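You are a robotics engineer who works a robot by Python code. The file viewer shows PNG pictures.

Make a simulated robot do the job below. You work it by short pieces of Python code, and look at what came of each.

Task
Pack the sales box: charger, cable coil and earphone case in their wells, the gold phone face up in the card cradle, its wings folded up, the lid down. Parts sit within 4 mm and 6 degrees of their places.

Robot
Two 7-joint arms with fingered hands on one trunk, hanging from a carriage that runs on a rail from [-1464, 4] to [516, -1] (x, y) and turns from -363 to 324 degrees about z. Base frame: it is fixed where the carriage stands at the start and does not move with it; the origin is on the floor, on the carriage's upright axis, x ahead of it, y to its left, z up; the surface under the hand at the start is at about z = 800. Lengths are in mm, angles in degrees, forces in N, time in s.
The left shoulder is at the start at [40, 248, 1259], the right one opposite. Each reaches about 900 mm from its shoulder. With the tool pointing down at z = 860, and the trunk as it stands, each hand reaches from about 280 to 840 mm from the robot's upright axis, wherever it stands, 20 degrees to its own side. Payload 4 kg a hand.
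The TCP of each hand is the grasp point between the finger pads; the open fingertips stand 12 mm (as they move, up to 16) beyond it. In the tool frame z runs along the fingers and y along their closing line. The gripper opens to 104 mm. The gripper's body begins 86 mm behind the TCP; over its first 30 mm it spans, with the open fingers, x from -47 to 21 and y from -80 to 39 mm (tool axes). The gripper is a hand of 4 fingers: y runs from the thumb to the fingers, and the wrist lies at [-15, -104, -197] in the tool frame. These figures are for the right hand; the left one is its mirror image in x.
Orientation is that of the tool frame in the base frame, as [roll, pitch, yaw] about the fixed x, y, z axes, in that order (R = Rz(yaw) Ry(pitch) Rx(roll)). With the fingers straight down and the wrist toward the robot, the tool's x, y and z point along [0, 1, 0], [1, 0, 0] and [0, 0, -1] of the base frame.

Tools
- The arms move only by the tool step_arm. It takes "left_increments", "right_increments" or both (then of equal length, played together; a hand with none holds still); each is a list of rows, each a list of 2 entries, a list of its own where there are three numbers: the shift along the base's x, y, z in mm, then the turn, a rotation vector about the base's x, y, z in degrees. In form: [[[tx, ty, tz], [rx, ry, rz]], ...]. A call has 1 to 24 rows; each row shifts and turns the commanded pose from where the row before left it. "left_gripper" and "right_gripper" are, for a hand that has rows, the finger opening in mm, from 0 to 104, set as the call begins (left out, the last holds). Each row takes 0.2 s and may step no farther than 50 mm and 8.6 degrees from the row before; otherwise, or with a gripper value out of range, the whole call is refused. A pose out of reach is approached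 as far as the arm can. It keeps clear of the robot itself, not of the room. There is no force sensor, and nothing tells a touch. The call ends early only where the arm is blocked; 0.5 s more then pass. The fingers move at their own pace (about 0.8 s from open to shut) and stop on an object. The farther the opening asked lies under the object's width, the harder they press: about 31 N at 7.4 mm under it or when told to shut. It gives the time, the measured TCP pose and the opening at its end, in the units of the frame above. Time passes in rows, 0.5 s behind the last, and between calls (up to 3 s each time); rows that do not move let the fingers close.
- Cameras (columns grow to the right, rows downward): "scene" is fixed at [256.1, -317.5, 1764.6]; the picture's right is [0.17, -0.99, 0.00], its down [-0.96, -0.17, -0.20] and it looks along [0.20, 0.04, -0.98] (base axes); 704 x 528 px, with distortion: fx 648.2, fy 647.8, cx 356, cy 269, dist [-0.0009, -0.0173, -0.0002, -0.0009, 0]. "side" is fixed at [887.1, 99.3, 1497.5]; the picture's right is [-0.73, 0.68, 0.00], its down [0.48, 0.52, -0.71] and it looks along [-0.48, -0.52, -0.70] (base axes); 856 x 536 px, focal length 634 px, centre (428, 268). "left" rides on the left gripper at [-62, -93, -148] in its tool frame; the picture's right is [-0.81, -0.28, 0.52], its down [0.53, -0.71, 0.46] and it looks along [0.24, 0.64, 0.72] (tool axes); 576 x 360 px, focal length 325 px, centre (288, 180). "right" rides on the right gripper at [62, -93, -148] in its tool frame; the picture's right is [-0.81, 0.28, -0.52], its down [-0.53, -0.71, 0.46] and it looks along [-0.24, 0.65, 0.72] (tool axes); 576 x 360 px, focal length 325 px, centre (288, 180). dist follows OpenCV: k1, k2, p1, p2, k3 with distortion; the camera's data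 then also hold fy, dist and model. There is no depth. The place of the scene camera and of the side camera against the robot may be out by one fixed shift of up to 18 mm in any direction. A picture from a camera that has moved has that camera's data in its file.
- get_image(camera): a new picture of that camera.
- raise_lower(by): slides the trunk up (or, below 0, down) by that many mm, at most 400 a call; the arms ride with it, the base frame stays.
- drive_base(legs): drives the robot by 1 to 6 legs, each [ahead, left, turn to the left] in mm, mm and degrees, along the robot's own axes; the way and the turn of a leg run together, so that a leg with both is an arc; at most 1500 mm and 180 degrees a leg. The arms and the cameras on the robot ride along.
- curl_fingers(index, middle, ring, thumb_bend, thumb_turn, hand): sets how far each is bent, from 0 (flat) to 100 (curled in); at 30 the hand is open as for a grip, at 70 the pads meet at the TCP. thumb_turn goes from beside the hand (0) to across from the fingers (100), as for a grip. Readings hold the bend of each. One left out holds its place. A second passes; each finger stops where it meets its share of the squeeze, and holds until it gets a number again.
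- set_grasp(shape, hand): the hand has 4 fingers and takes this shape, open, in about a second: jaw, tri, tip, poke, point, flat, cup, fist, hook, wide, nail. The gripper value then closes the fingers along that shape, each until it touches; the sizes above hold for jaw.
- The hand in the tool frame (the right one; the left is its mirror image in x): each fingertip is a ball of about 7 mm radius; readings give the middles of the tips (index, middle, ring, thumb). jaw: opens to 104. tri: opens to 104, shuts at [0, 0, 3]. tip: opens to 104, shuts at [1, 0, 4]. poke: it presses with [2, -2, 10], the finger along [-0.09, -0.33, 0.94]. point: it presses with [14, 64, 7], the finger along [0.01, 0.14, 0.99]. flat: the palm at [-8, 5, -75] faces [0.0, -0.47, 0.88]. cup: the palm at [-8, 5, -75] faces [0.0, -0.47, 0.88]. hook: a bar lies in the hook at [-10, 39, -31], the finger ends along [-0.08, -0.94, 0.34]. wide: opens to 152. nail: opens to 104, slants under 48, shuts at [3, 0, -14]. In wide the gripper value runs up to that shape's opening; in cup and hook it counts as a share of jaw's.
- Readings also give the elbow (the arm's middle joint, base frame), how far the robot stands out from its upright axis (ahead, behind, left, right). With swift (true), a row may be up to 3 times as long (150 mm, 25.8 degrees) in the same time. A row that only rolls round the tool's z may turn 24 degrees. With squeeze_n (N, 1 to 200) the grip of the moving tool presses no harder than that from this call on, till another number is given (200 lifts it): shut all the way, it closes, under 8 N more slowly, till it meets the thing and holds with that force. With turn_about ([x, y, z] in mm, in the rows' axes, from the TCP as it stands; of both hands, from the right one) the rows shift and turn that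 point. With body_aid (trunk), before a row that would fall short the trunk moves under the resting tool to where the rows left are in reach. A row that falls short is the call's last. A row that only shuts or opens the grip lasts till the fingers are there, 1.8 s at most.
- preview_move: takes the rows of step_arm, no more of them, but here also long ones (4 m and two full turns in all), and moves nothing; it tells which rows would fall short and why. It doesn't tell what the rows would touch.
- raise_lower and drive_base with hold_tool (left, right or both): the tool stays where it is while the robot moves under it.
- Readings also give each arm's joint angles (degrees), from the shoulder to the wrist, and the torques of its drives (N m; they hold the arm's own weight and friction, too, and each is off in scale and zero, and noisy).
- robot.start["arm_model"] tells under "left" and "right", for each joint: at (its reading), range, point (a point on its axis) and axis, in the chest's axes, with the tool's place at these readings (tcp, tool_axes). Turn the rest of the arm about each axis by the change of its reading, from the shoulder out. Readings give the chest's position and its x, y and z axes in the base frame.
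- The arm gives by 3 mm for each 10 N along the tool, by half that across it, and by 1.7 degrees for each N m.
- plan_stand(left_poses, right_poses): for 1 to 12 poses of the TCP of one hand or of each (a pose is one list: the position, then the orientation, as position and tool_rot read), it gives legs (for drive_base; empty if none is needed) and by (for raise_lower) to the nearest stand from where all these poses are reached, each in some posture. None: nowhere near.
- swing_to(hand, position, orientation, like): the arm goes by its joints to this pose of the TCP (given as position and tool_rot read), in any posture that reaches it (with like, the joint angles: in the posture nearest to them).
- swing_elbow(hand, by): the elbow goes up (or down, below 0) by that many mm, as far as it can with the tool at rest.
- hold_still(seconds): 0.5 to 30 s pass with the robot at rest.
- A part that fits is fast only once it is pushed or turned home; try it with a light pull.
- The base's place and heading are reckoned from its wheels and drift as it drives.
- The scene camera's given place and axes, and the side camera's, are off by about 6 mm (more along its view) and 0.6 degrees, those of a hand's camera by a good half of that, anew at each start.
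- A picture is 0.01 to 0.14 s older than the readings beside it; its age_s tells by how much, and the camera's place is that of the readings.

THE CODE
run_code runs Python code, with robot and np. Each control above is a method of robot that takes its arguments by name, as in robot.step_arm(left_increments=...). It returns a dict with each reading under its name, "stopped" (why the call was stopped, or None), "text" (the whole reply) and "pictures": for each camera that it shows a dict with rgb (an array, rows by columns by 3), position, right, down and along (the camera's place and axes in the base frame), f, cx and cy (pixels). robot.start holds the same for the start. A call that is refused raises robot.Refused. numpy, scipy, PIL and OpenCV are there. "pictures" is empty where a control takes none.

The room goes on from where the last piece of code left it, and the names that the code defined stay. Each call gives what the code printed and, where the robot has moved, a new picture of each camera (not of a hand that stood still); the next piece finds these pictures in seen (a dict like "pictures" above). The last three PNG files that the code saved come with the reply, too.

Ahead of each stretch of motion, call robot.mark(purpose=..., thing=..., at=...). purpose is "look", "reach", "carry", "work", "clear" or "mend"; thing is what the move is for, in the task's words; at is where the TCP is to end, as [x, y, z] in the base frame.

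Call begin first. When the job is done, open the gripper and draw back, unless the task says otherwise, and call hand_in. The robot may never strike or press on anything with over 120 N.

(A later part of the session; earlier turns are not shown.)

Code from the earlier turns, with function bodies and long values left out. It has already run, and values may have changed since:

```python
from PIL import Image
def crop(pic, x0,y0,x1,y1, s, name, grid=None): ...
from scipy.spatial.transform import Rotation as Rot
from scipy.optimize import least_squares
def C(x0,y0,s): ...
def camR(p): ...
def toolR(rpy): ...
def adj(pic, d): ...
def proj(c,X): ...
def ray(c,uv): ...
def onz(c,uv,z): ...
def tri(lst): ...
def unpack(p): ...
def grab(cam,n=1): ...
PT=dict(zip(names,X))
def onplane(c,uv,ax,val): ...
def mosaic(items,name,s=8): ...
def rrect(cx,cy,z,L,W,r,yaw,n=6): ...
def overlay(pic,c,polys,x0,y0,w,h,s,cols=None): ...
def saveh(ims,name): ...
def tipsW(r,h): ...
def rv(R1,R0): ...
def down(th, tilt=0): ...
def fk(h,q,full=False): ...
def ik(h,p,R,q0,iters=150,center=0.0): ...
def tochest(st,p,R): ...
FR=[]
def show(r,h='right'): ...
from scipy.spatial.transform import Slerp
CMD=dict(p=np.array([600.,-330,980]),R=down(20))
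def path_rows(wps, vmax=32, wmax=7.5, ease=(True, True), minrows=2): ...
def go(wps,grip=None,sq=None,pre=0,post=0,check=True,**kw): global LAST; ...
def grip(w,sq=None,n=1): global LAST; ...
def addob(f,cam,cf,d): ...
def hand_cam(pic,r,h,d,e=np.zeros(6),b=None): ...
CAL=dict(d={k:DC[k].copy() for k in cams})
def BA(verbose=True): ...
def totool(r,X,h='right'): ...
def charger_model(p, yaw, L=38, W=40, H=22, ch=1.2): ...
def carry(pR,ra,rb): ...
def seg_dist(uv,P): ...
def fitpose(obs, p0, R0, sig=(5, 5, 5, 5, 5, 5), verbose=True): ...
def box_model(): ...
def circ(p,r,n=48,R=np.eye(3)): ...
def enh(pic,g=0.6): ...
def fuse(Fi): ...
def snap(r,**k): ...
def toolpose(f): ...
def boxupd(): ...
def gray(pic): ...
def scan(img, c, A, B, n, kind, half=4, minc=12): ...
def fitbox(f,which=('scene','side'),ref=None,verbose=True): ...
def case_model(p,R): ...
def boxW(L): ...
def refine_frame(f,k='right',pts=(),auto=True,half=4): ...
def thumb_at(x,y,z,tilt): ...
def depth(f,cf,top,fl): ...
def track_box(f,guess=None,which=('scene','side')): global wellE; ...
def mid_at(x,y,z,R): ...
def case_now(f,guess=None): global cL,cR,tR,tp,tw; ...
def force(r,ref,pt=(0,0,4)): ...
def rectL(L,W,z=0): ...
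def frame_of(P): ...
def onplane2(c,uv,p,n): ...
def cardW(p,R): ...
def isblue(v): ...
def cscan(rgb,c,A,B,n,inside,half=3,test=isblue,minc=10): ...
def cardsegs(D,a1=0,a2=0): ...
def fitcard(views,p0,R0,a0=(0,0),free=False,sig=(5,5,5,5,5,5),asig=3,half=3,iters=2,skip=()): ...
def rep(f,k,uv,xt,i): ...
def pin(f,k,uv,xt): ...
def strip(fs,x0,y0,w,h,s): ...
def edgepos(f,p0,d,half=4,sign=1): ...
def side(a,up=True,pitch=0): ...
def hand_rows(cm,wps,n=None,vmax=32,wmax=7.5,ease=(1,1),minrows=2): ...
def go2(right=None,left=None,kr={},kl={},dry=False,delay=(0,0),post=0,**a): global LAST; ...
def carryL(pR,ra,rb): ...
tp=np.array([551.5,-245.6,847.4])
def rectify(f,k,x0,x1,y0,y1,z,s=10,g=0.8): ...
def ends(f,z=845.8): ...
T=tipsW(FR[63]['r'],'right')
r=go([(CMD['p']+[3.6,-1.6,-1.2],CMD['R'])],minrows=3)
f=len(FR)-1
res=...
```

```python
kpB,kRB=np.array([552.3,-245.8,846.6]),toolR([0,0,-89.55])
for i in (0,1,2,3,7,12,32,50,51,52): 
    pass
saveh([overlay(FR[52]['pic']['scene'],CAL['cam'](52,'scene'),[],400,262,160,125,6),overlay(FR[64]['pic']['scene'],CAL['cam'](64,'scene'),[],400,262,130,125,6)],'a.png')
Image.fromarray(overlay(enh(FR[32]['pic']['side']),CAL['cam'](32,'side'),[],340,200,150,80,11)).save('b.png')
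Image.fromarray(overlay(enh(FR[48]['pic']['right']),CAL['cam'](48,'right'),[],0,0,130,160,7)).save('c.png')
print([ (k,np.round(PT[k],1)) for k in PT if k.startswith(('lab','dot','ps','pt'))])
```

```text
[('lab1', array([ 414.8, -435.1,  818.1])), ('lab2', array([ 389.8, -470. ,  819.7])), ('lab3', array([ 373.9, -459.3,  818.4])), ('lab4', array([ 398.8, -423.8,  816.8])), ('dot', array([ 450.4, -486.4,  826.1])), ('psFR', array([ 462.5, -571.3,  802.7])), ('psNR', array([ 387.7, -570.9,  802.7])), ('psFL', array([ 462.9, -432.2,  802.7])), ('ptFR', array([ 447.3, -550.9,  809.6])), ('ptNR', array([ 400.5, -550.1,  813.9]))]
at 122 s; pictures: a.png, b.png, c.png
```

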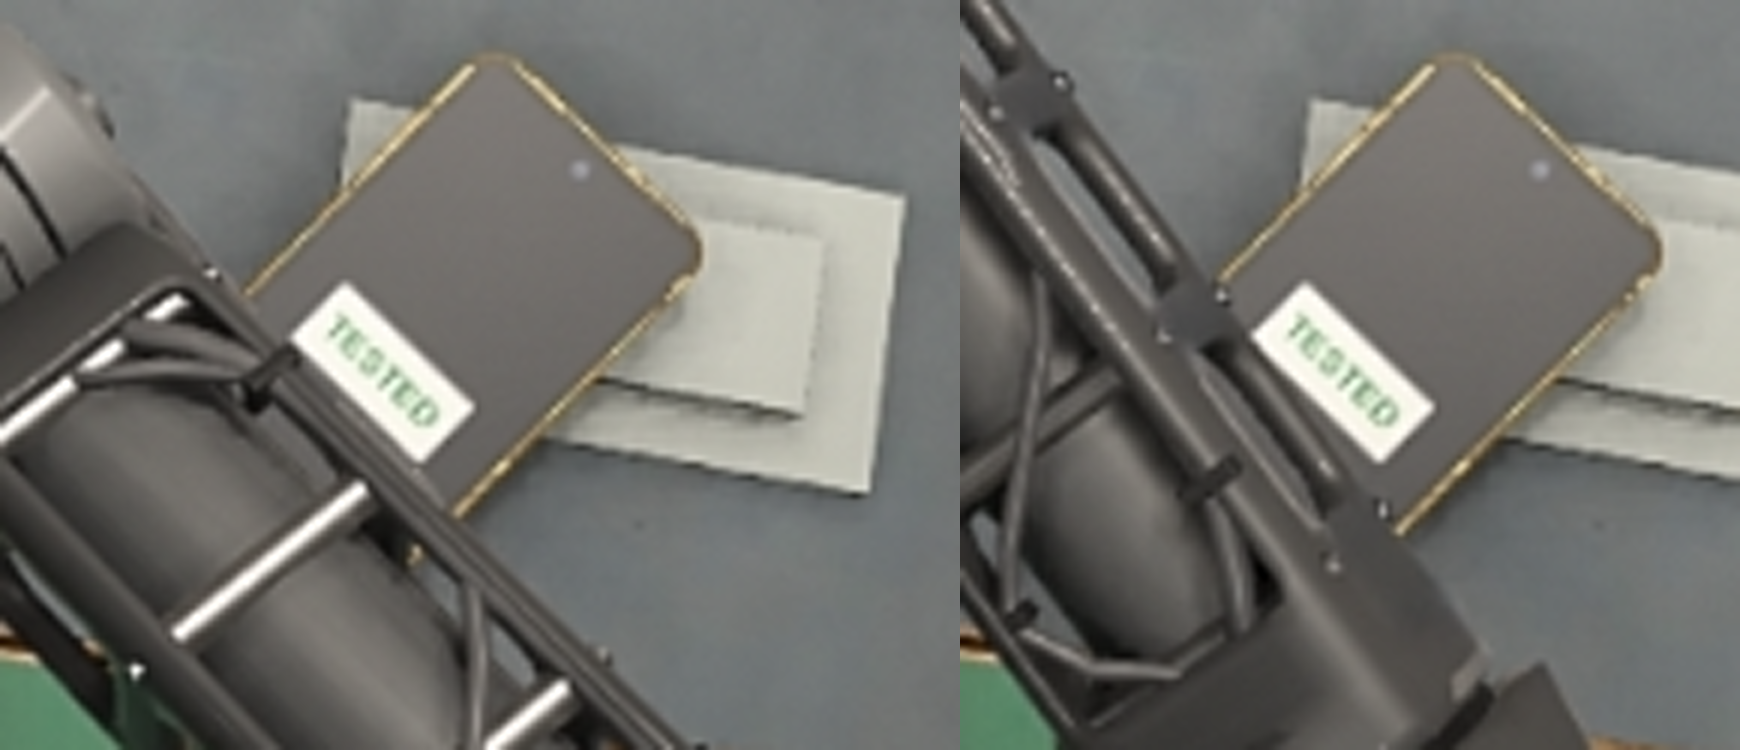

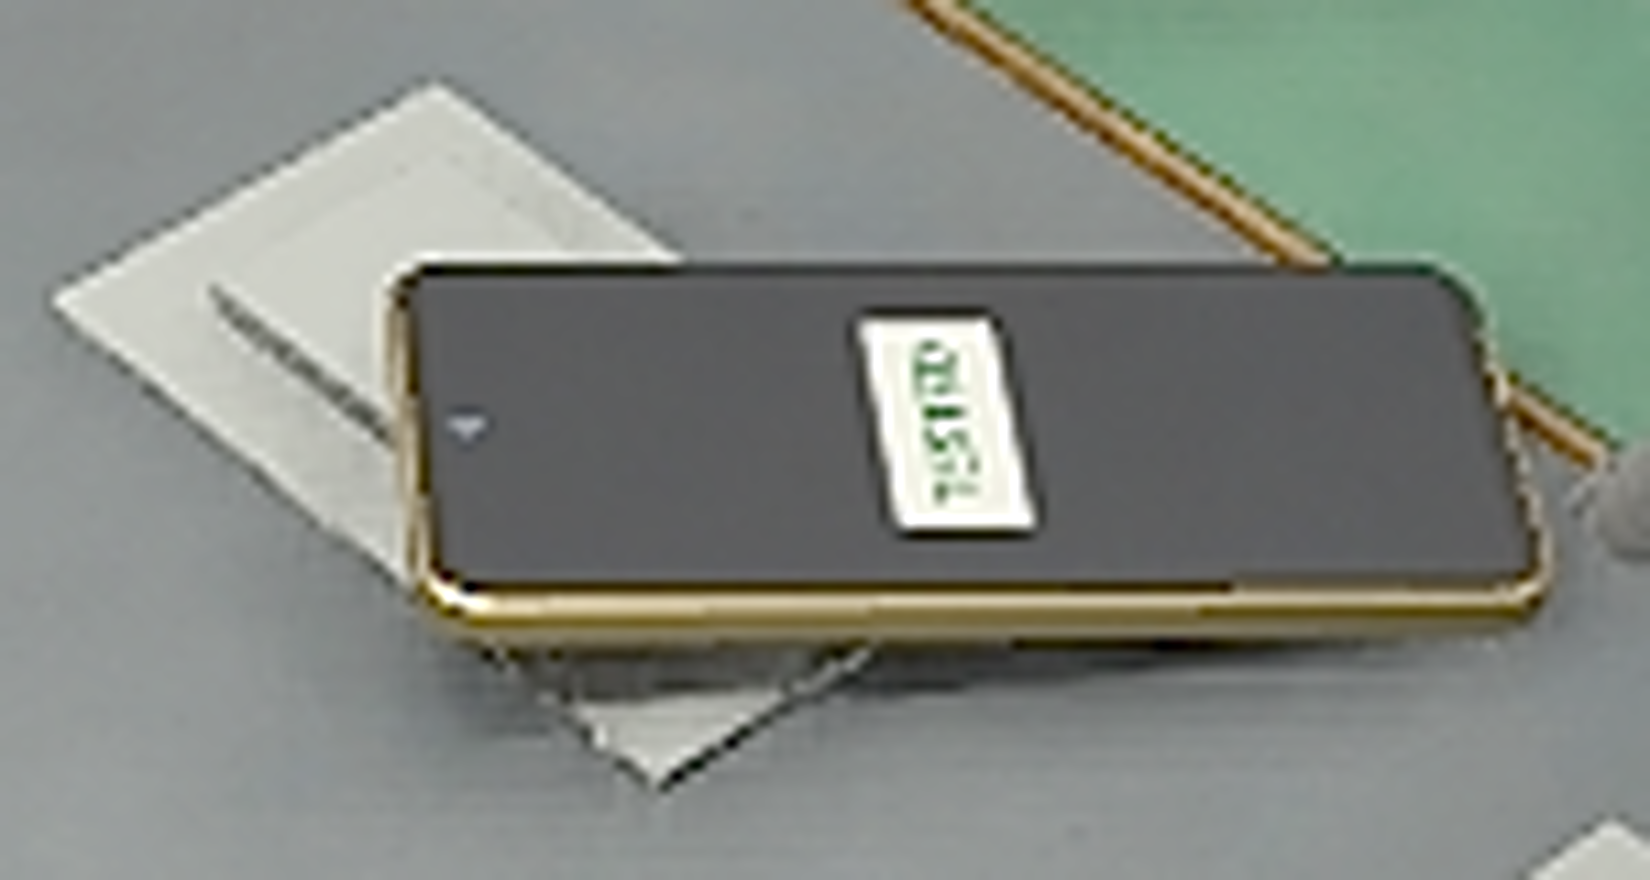

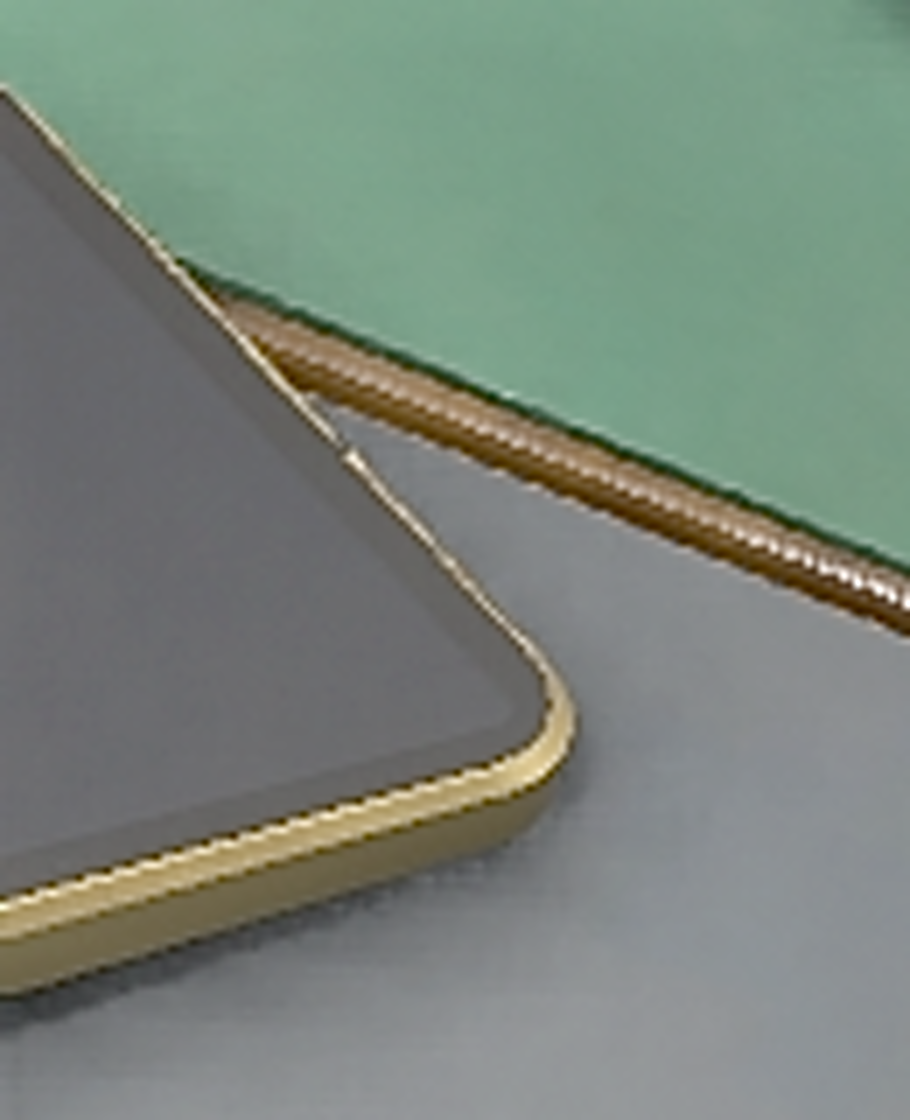

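```python
cs=C(340,200,11); cc=C(400,262,6); c48=C(0,0,7); c0=C(10,200,7); c00=C(400,262,8)
S32,N52,R48,R0,N0=CAL['cam'](32,'side'),CAL['cam'](52,'scene'),CAL['cam'](48,'right'),CAL['cam'](0,'right'),CAL['cam'](0,'scene')
PO=[]
def add(c,cv,nm,pts,sg,ridge=0): 
    for p in pts: PO.append((c,nm,np.array(cv(*p)),sg,ridge))
add(S32,cs,'L',[(600,592),(1000,593),(1400,588)],.4); add(S32,cs,'R',[(500,265),(1200,266)],.4); add(S32,cs,'T',[(412,320),(432,550)],.5); add(S32,cs,'B',[(1482,345),(1533,540)],.5)
for nm,p in dict(l1=(897,531),l2=(857,317),l3=(992,315),l4=(1038,528),d=(466,425)).items(): add(S32,cs,nm,[p],.35)
add(N52,cc,'L',[(260,283),(460,80)],.3,1); add(N52,cc,'T',[(530,75),(680,215)],.3,1); add(N52,cc,'R',[(670,302),(470,505)],.3,1)
for nm,p in dict(l1=(346,281),l2=(476,407),l3=(420,464),d=(580,169)).items(): add(N52,cc,nm,[p],.3)
add(R48,c48,'B',[(20,115),(500,630)],1.5); add(R48,c48,'L',[(20,893),(460,770)],1.5)
add(R0,c0,'L',[(215,430),(600,270),(1040,103)],.7,1); add(R0,c0,'T',[(1165,150),(1275,365)],.7,1); add(R0,c0,'R',[(1230,443),(800,665),(400,880)],.7,1); add(R0,c0,'B',[(105,570),(225,865)],.7,1)
add(N0,c00,'L',[(600,120),(100,622)],.3,1); add(N0,c00,'T',[(720,115),(900,285)],.3,1); add(N0,c00,'R',[(880,405),(400,898)],.3,1); add(N0,c00,'B',[(100,730),(270,905)],.3,1)
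def phone_feat(D,ridge=0):
    L,W=D[0]/2+.5*ridge,D[1]/2+.5*ridge; z=-.5*ridge; a,b,o,d=D[2]/2,D[3]/2,D[4],D[5]
    return dict(L=[[-L,W,z],[L,W,z]],R=[[-L,-W,z],[L,-W,z]],T=[[L,-W,z],[L,W,z]],B=[[-L,-W,z],[-L,W,z]],l1=[o+a,b,0],l2=[o+a,-b,0],l3=[o-a,-b,0],l4=[o-a,b,0],d=[d,0,0])
def pres(x):
    p=x[:3]; R=toolR(x[3:6]); r=[]
    for c,nm,uv,sg,rd in PO:
        L=np.array(phone_feat(x[6:],rd)[nm],float); U=proj(c,np.atleast_2d(L)@R.T+p)
        if L.ndim==1: r+=list((U[0]-uv)/sg)
        else:
            d=U[1]-U[0]; d/=np.linalg.norm(d); e=uv-U[0]; r.append((d[0]*e[1]-d[1]*e[0])/sg)
    return np.array(r)
s=least_squares(pres,[394,-447,818,0,-6,-35,153,70,19,43,0,69],loss='soft_l1',f_scale=1.5)
print(s.x.round(2).tolist(),np.sqrt(np.diag(np.linalg.inv(s.jac.T@s.jac))).round(2).tolist(),np.sqrt((s.fun**2).mean()))
php,phR,PD=s.x[:3],toolR(s.x[3:6]),s.x[6:]
def phoneW(p,R,t=8.0):
    o=rrect(0,0,0,PD[0],PD[1],8,0); lb=np.array([phone_feat(PD)[k] for k in('l1','l2','l3','l4','l1')],float)
    return [o@R.T+p,(rrect(0,0,-t,PD[0],PD[1],8,0))@R.T+p,lb@R.T+p]
print([ (php+phR@[sx*(PD[0]/2-2),sy*(PD[1]/2-2),0]).round(1).tolist() for sx in(1,-1) for sy in(1,-1)])
saveh([overlay(enh(FR[32]['pic']['side']),S32,phoneW(php,phR),365,210,125,60,8),overlay(enh(FR[48]['pic']['right']),R48,phoneW(php,phR),0,0,100,160,5)],'a.png')
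```

```text
[391.72, -445.3, 817.52, -0.15, -7.22, -35.17, 159.33, 71.55, 19.72, 44.0, 3.12, 72.14] [0.17, 0.17, 0.33, 0.63, 0.35, 0.14, 0.35, 0.34, 0.43, 0.51, 0.28, 0.42] 0.8948587542825346
[[474.2, -462.1, 827.2], [435.2, -517.3, 827.4], [348.2, -373.3, 807.7], [309.3, -428.5, 807.9]]
at 122 s; pictures: a.png
```

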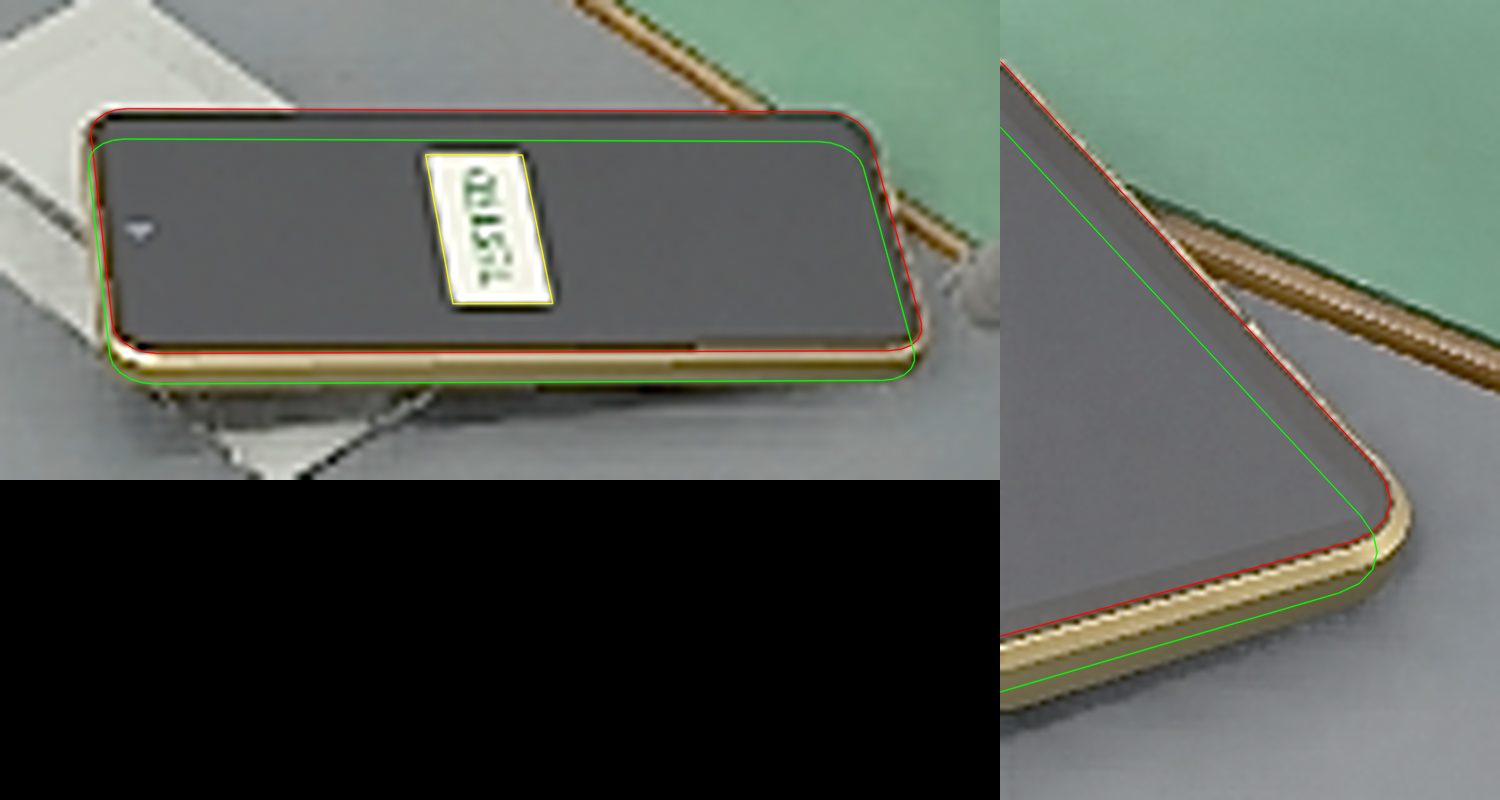

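```python
Rp=phR@toolR([180,0,180]); print(Rp.round(2), down(54.8).round(2))
pg=php+phR@[0,0,-0.6]; pre=pg+[-1,1,42]
robot.mark(purpose='reach',thing='gold phone',at=pg.round(1).tolist())
slr=Slerp([0,1],Rot.from_matrix(np.array([CMD['R'],Rp])))
wps=[(CMD['p']+[-2,0,14],CMD['R']),(CMD['p']+[-12,-12,42],slr(.08).as_matrix()),(np.array([450,-375,888.]),slr(.68).as_matrix()),(pre,Rp)]
r=go(wps,vmax=34)
r=robot.set_grasp(shape='tri',hand='right'); LAST=r; show(r)
F=snap(r); f=len(FR)-1
Image.fromarray(overlay(enh(F['pic']['right']),CAL['cam'](f,'right'),phoneW(php,phR),40,100,420,260,4)).save('b.png')
saveh(ends(f)[:4],'a.png')
```

```text
[[-0.8  0.6  0.1]
 [ 0.6  0.8 -0.1]
 [-0.1 -0.  -1. ]] [[-0.8  0.6  0. ]
 [ 0.6  0.8  0. ]
 [-0.   0.  -1. ]]
rows 11 cmd [ 390.8 -444.3  858.9] err [-1.4 -0.3 -0.4] [-0.15, -0.12, -0.04]
t 124.6 stopped None pos [389.4, -444.6, 858.5] rot [-179.8, 7.4, 144.8] open 114.2 bend [26.0, 26.0, 25.0, 11.0, 98.0]
  tips [[5.8, 64.3, -0.2], [-11.3, 66.5, -0.7], [-27.9, 67.4, -4.0], [-0.4, -67.2, -2.2]] q [-5.9, 114.7, -53.0, 120.1, 22.8, 16.0, 30.5] elb [160.9, -554.4, 1368.7] chest [90.7, 0.5, 1258.4] [87.9, 0.5, -0.2]
  tq [5.56, 14.59, 4.52, 0.31, 0.14, 0.43, 0.09]
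t 125.5 stopped None pos [389.8, -444.5, 858.7] rot [-179.7, 7.4, 144.7] open 95.8 bend [31.0, 30.0, 93.0, 34.0, 97.0]
  tips [[8.8, 58.1, 3.0], [-9.2, 59.0, 4.1], [-24.8, -7.1, -52.2], [1.2, -58.9, 2.1]] q [-6.0, 114.7, -52.8, 120.2, 22.8, 15.9, 30.7] elb [163.2, -553.1, 1372.3] chest [90.8, 0.5, 1258.4] [87.9, 0.5, -0.2]
  tq [6.11, 14.15, 4.13, 0.01, 0.08, 0.48, 0.04]
frame 65
at 127 s; pictures: scene, right, side, b.png, a.png
```

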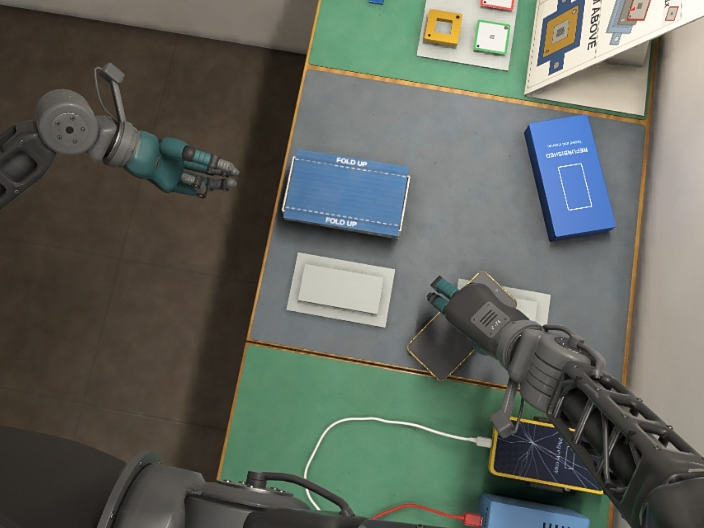

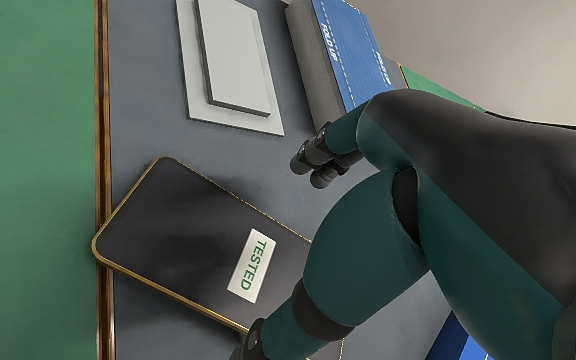

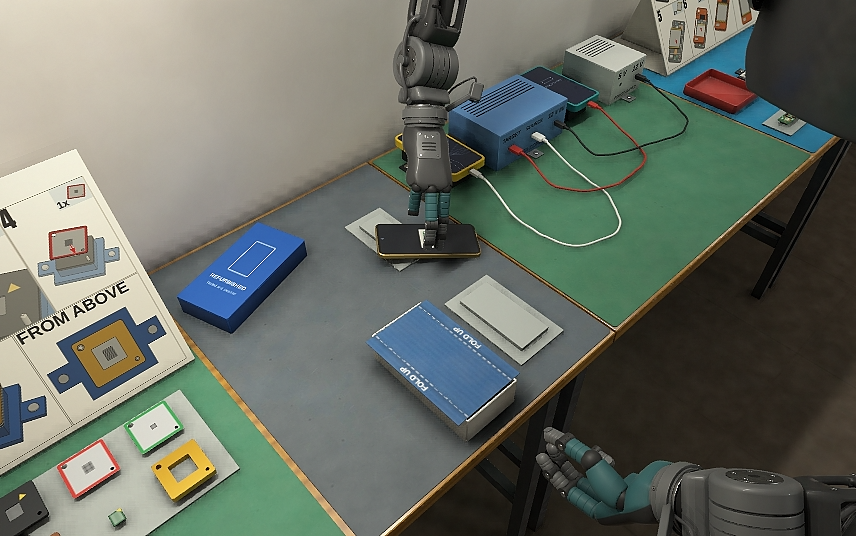

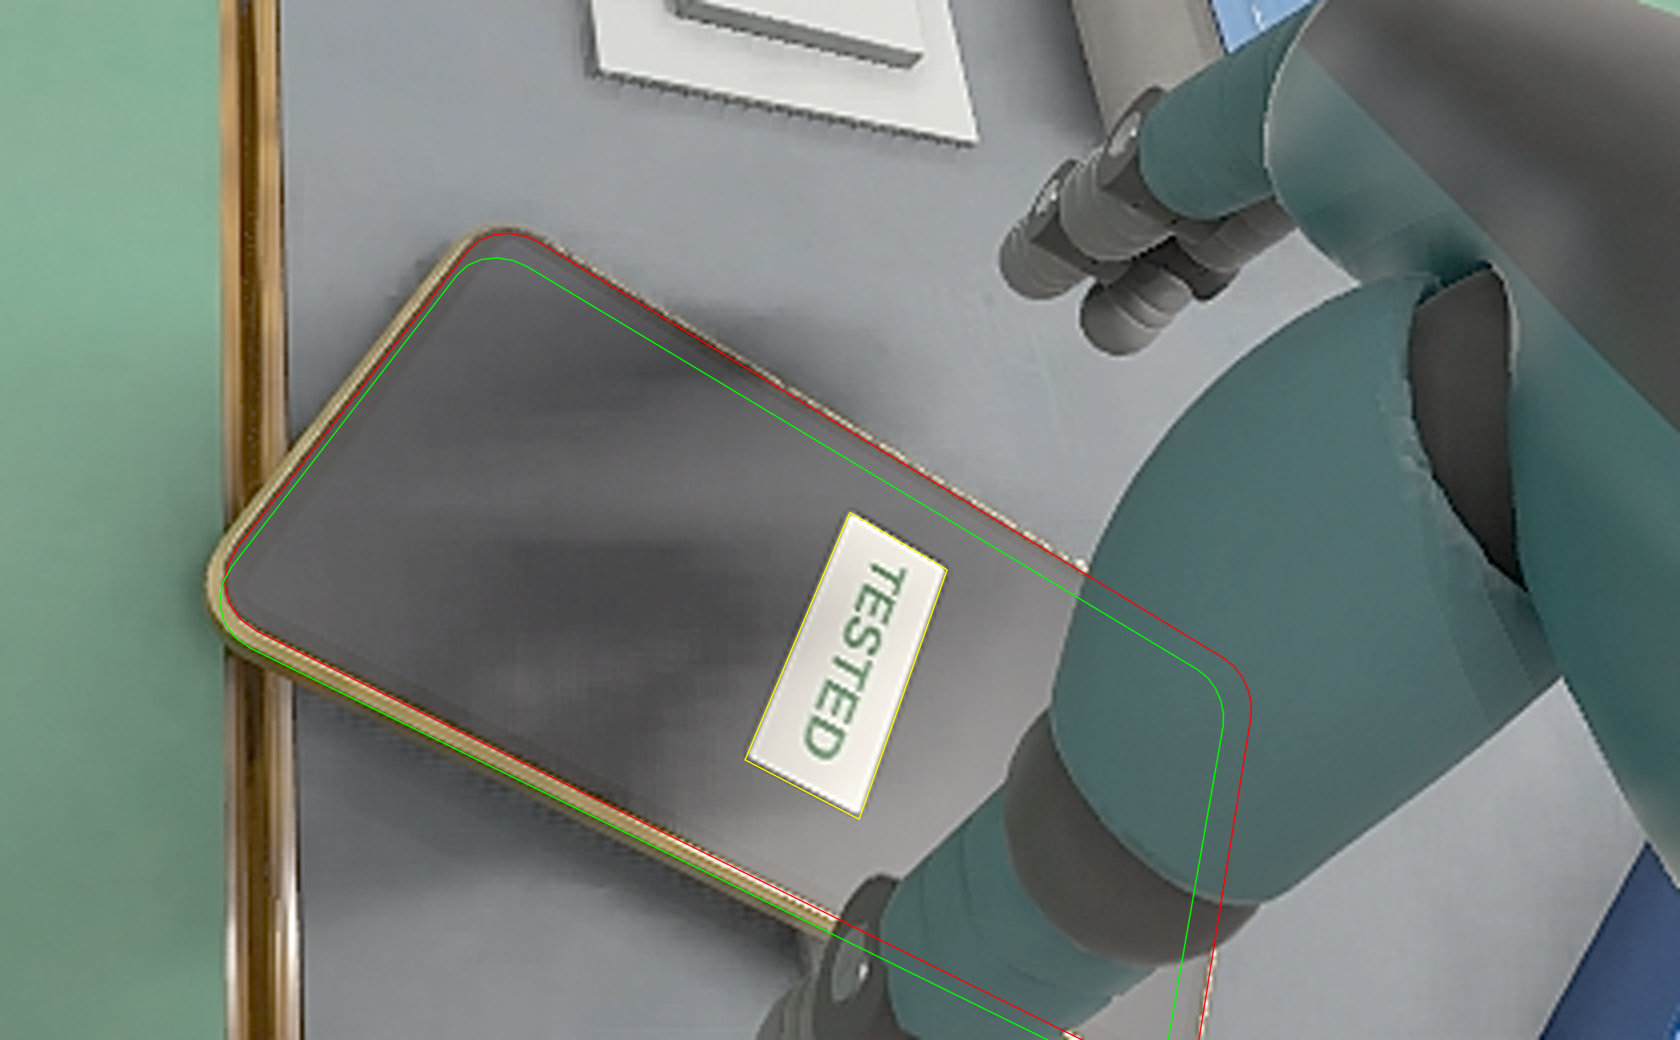

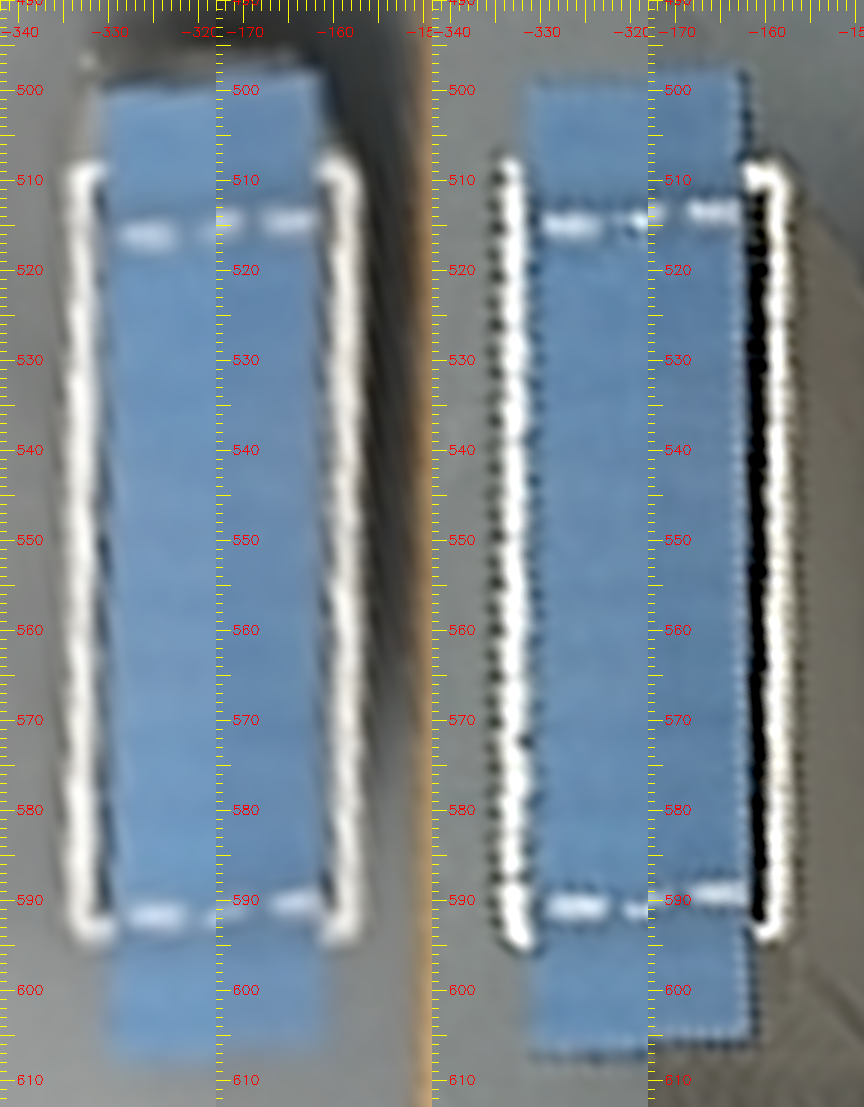

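```python
t=robot.preview_move(right_increments=[[[0,0,-42],[0,0,0]],[[0,0,60],[0,0,0]],[[161,199,0],list(rv(down(0),CMD['R']))],[[0,0,-24],[0,0,0]]])['text']; print(t[:300])
r=go([(pg+[0.6,0.2,-0.4],Rp)],grip=88,sq=18,vmax=16)
T=tipsW(r,'right'); print((T-php)@phR)
r=grip(0,sq=18)
F=snap(r); f=len(FR)-1
T=tipsW(F['r'],'right'); print((T-php)@phR)
Image.fromarray(overlay(enh(F['pic']['right']),CAL['cam'](f,'right'),phoneW(php,phR),40,100,420,260,4)).save('b.png')
Image.fromarray(overlay(enh(F['pic']['side']),CAL['cam'](f,'side'),phoneW(php,phR)[:1],365,200,125,75,9)).save('a.png')
```

```text
every row is in reach
right fingertips at the last pose, as now bent (base frame): [[611.0, -237.0, 851.0], [611.0, -255.0, 850.0], [545.0, -271.0, 909.0], [493.0, -245.0, 852.0]]
rows 5 cmd [ 392.4 -445.1  816.5] err [ 0.2 -0.9  1.4] [-0.23, -0.06, -0.15]
t 130.5 stopped None pos [392.6, -446.0, 817.9] rot [-179.7, 7.4, 144.7] open 88.6 bend [36.0, 36.0, 95.0, 36.0, 98.0]
  tips [[10.1, 51.5, 3.7], [-9.2, 50.9, 3.9], [-24.6, -7.4, -55.5], [0.1, -52.7, 3.1]] q [-10.8, 107.1, -49.4, 115.1, 19.7, 13.9, 30.3] elb [162.2, -565.0, 1326.7] chest [90.8, 0.5, 1258.4] [87.9, 0.5, -0.2]
  tq [5.33, 13.89, 4.12, 0.3, 0.0, 0.61, 0.02]
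[[ -8.8  51.4  -3.6]
 [ 10.5  50.8  -3.8]
 [ 25.6  -7.4  55.8]
 [  0.9 -52.8  -2.7]]
t 132.0 stopped None pos [392.5, -445.9, 817.8] rot [-179.7, 7.4, 144.7] open 69.5 bend [43.0, 44.0, 99.0, 44.0, 99.0]
  tips [[8.8, 40.8, 4.5], [-8.6, 42.4, 4.4], [-25.5, -7.3, -61.0], [-0.2, -42.5, 2.4]] q [-10.8, 107.1, -49.4, 115.1, 19.7, 13.9, 30.3] elb [162.2, -565.0, 1326.7] chest [90.8, 0.5, 1258.4] [87.9, 0.5, -0.2]
  tq [6.3, 14.87, 4.12, 0.81, 0.1, 0.4, 0.03]
  err [ 0.1 -0.8  1.3]
frame 66
[[ -7.   41.1  -5.2]
 [ 10.4  42.6  -5.1]
 [ 26.9  -7.1  60.4]
 [  1.7 -42.2  -3.1]]
at 132 s; pictures: scene, right, side, b.png, a.png
```

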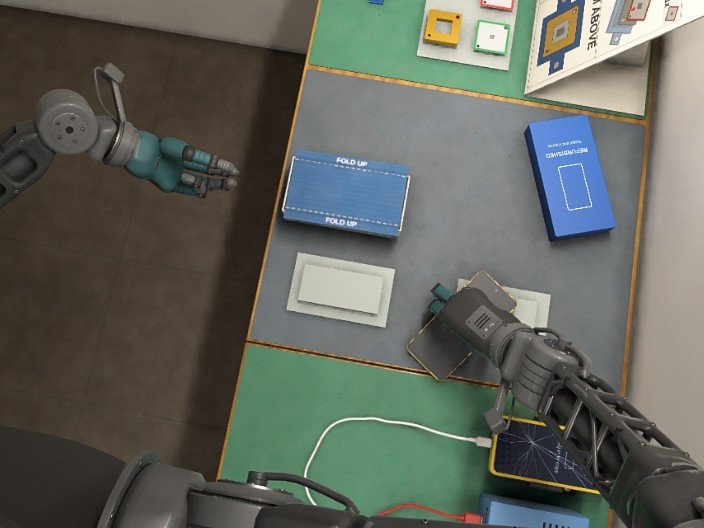

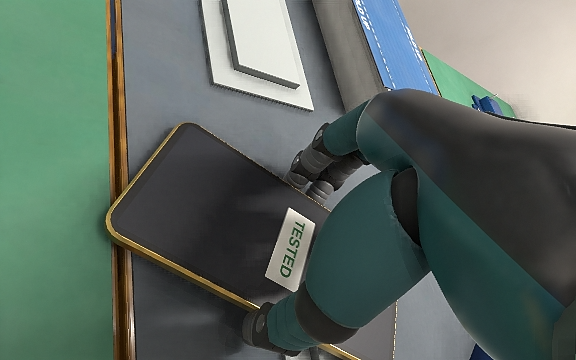

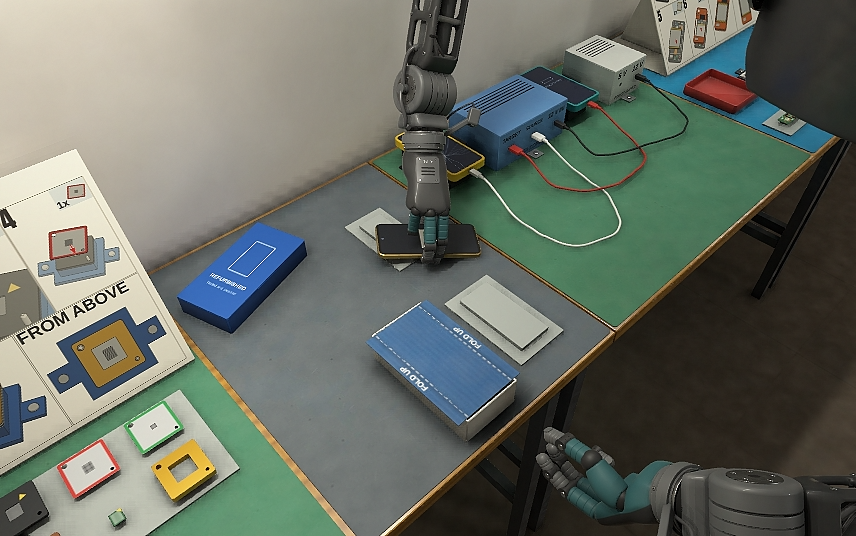

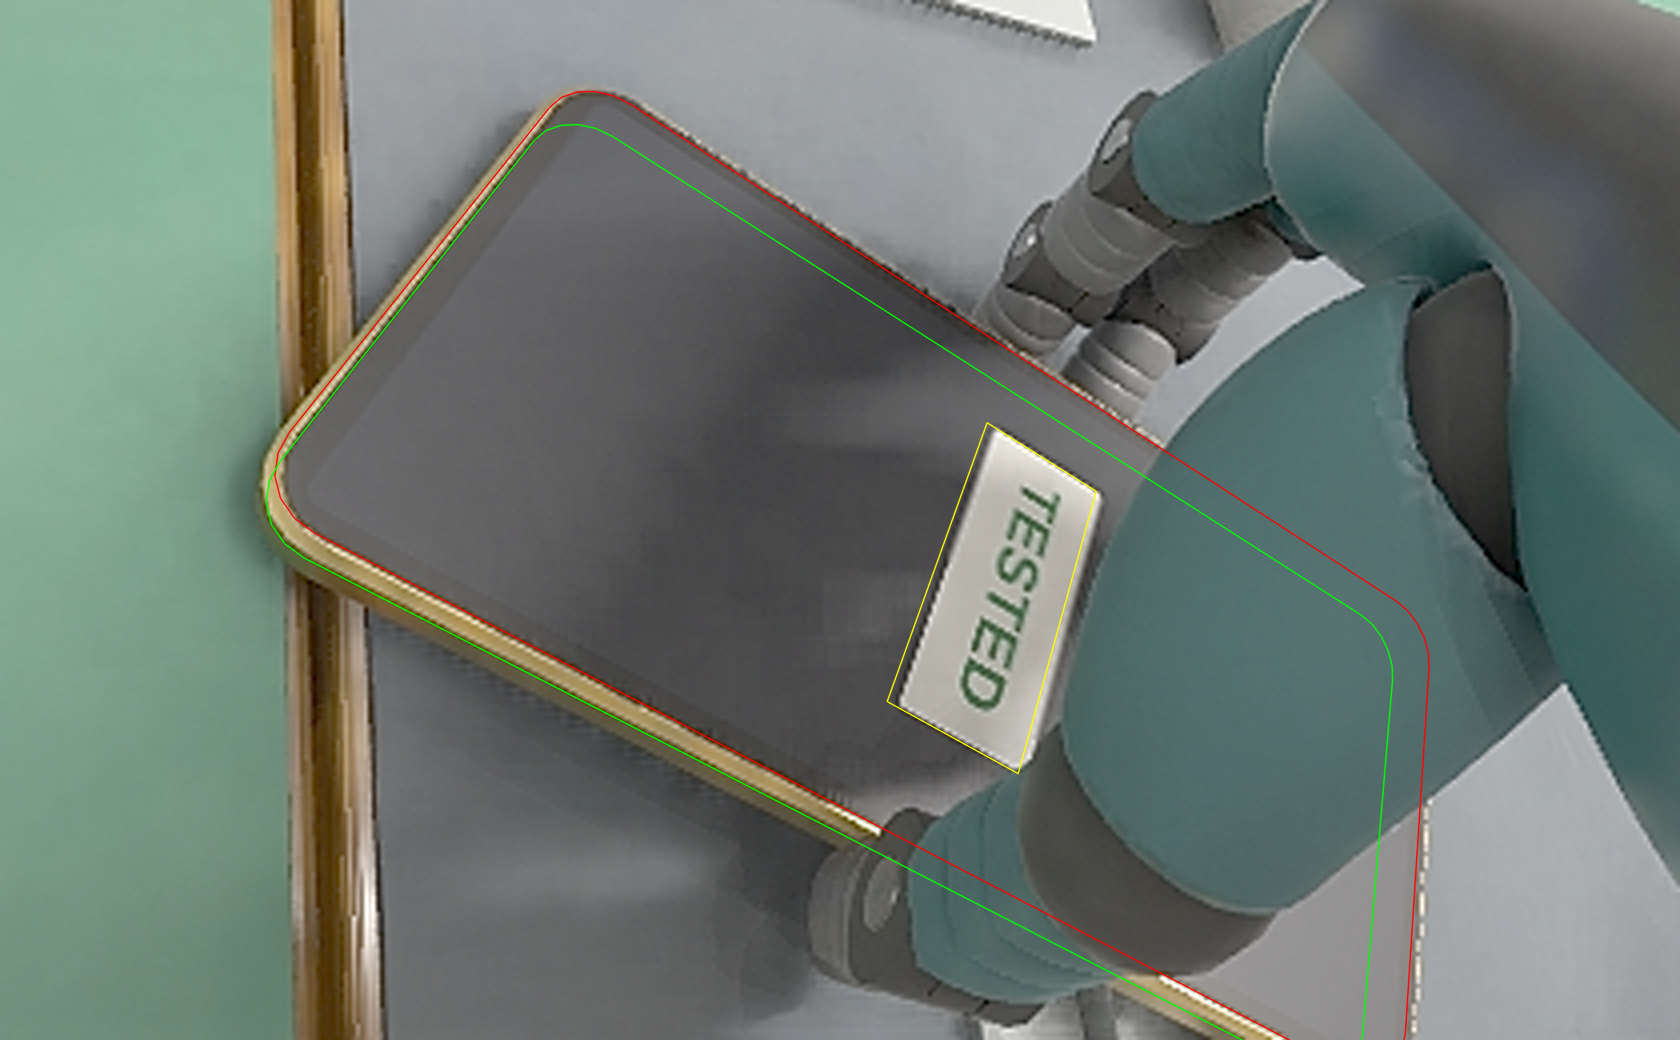

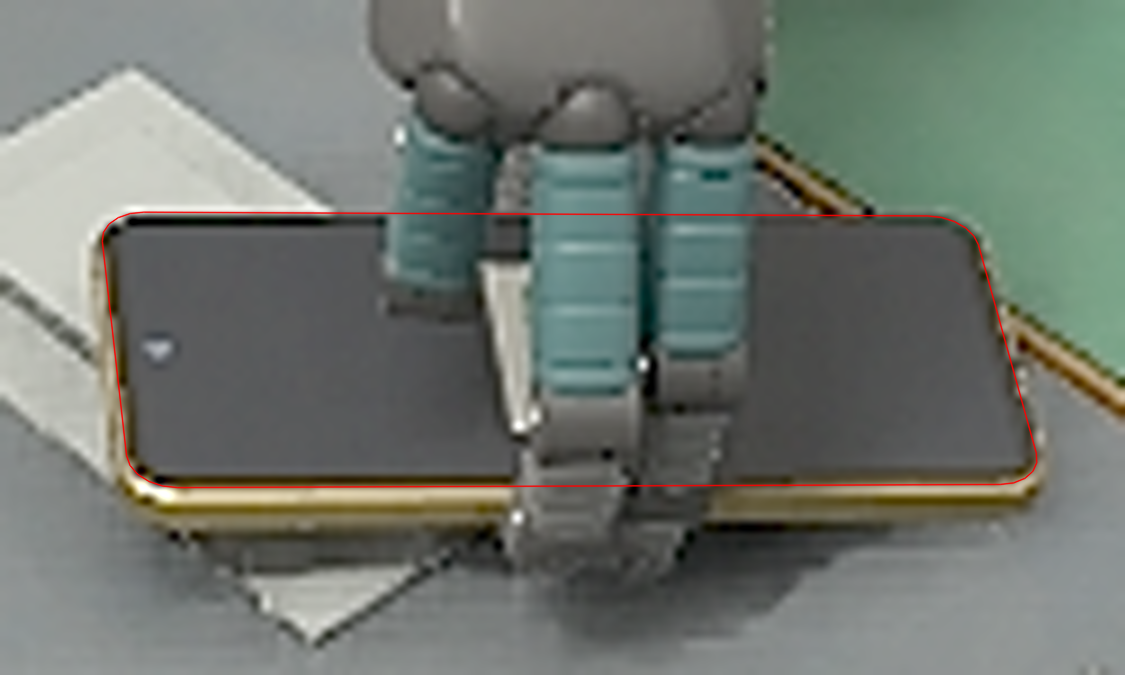

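```python
robot.mark(purpose='carry',thing='gold phone',at=[551.5,-245.6,857.0])
r=go([(CMD['p']+[0,0,16],CMD['R'])],vmax=8)
F=snap(r); f=len(FR)-1
g=carry((php+phR@[1,0,0],phR),FR[66]['r'],F['r'])
Image.fromarray(overlay(enh(F['pic']['right']),CAL['cam'](f,'right'),phoneW(*g),40,100,420,260,4)).save('b.png')
Image.fromarray(overlay(enh(F['pic']['side']),CAL['cam'](f,'side'),phoneW(*g)[:1],365,200,125,75,9)).save('a.png')
```

```text
rows 4 cmd [ 392.4 -445.1  832.5] err [1.  0.6 0.8] [-0.21, -0.2, -0.24]
t 133.1 stopped None pos [393.4, -444.5, 833.3] rot [-179.8, 7.5, 144.6] open 68.5 bend [43.0, 43.0, 100.0, 45.0, 99.0]
  tips [[8.5, 42.3, 3.8], [-8.6, 42.4, 4.4], [-24.4, -3.6, -65.0], [0.5, -42.4, 3.2]] q [-9.0, 110.0, -50.5, 117.0, 20.9, 14.5, 30.6] elb [163.2, -560.4, 1340.6] chest [90.7, 0.5, 1258.4] [87.9, 0.5, -0.2]
  tq [6.68, 15.02, 4.29, 0.67, 0.19, 0.69, 0.0]
frame 67
at 133 s; pictures: scene, right, side, b.png, a.png
```

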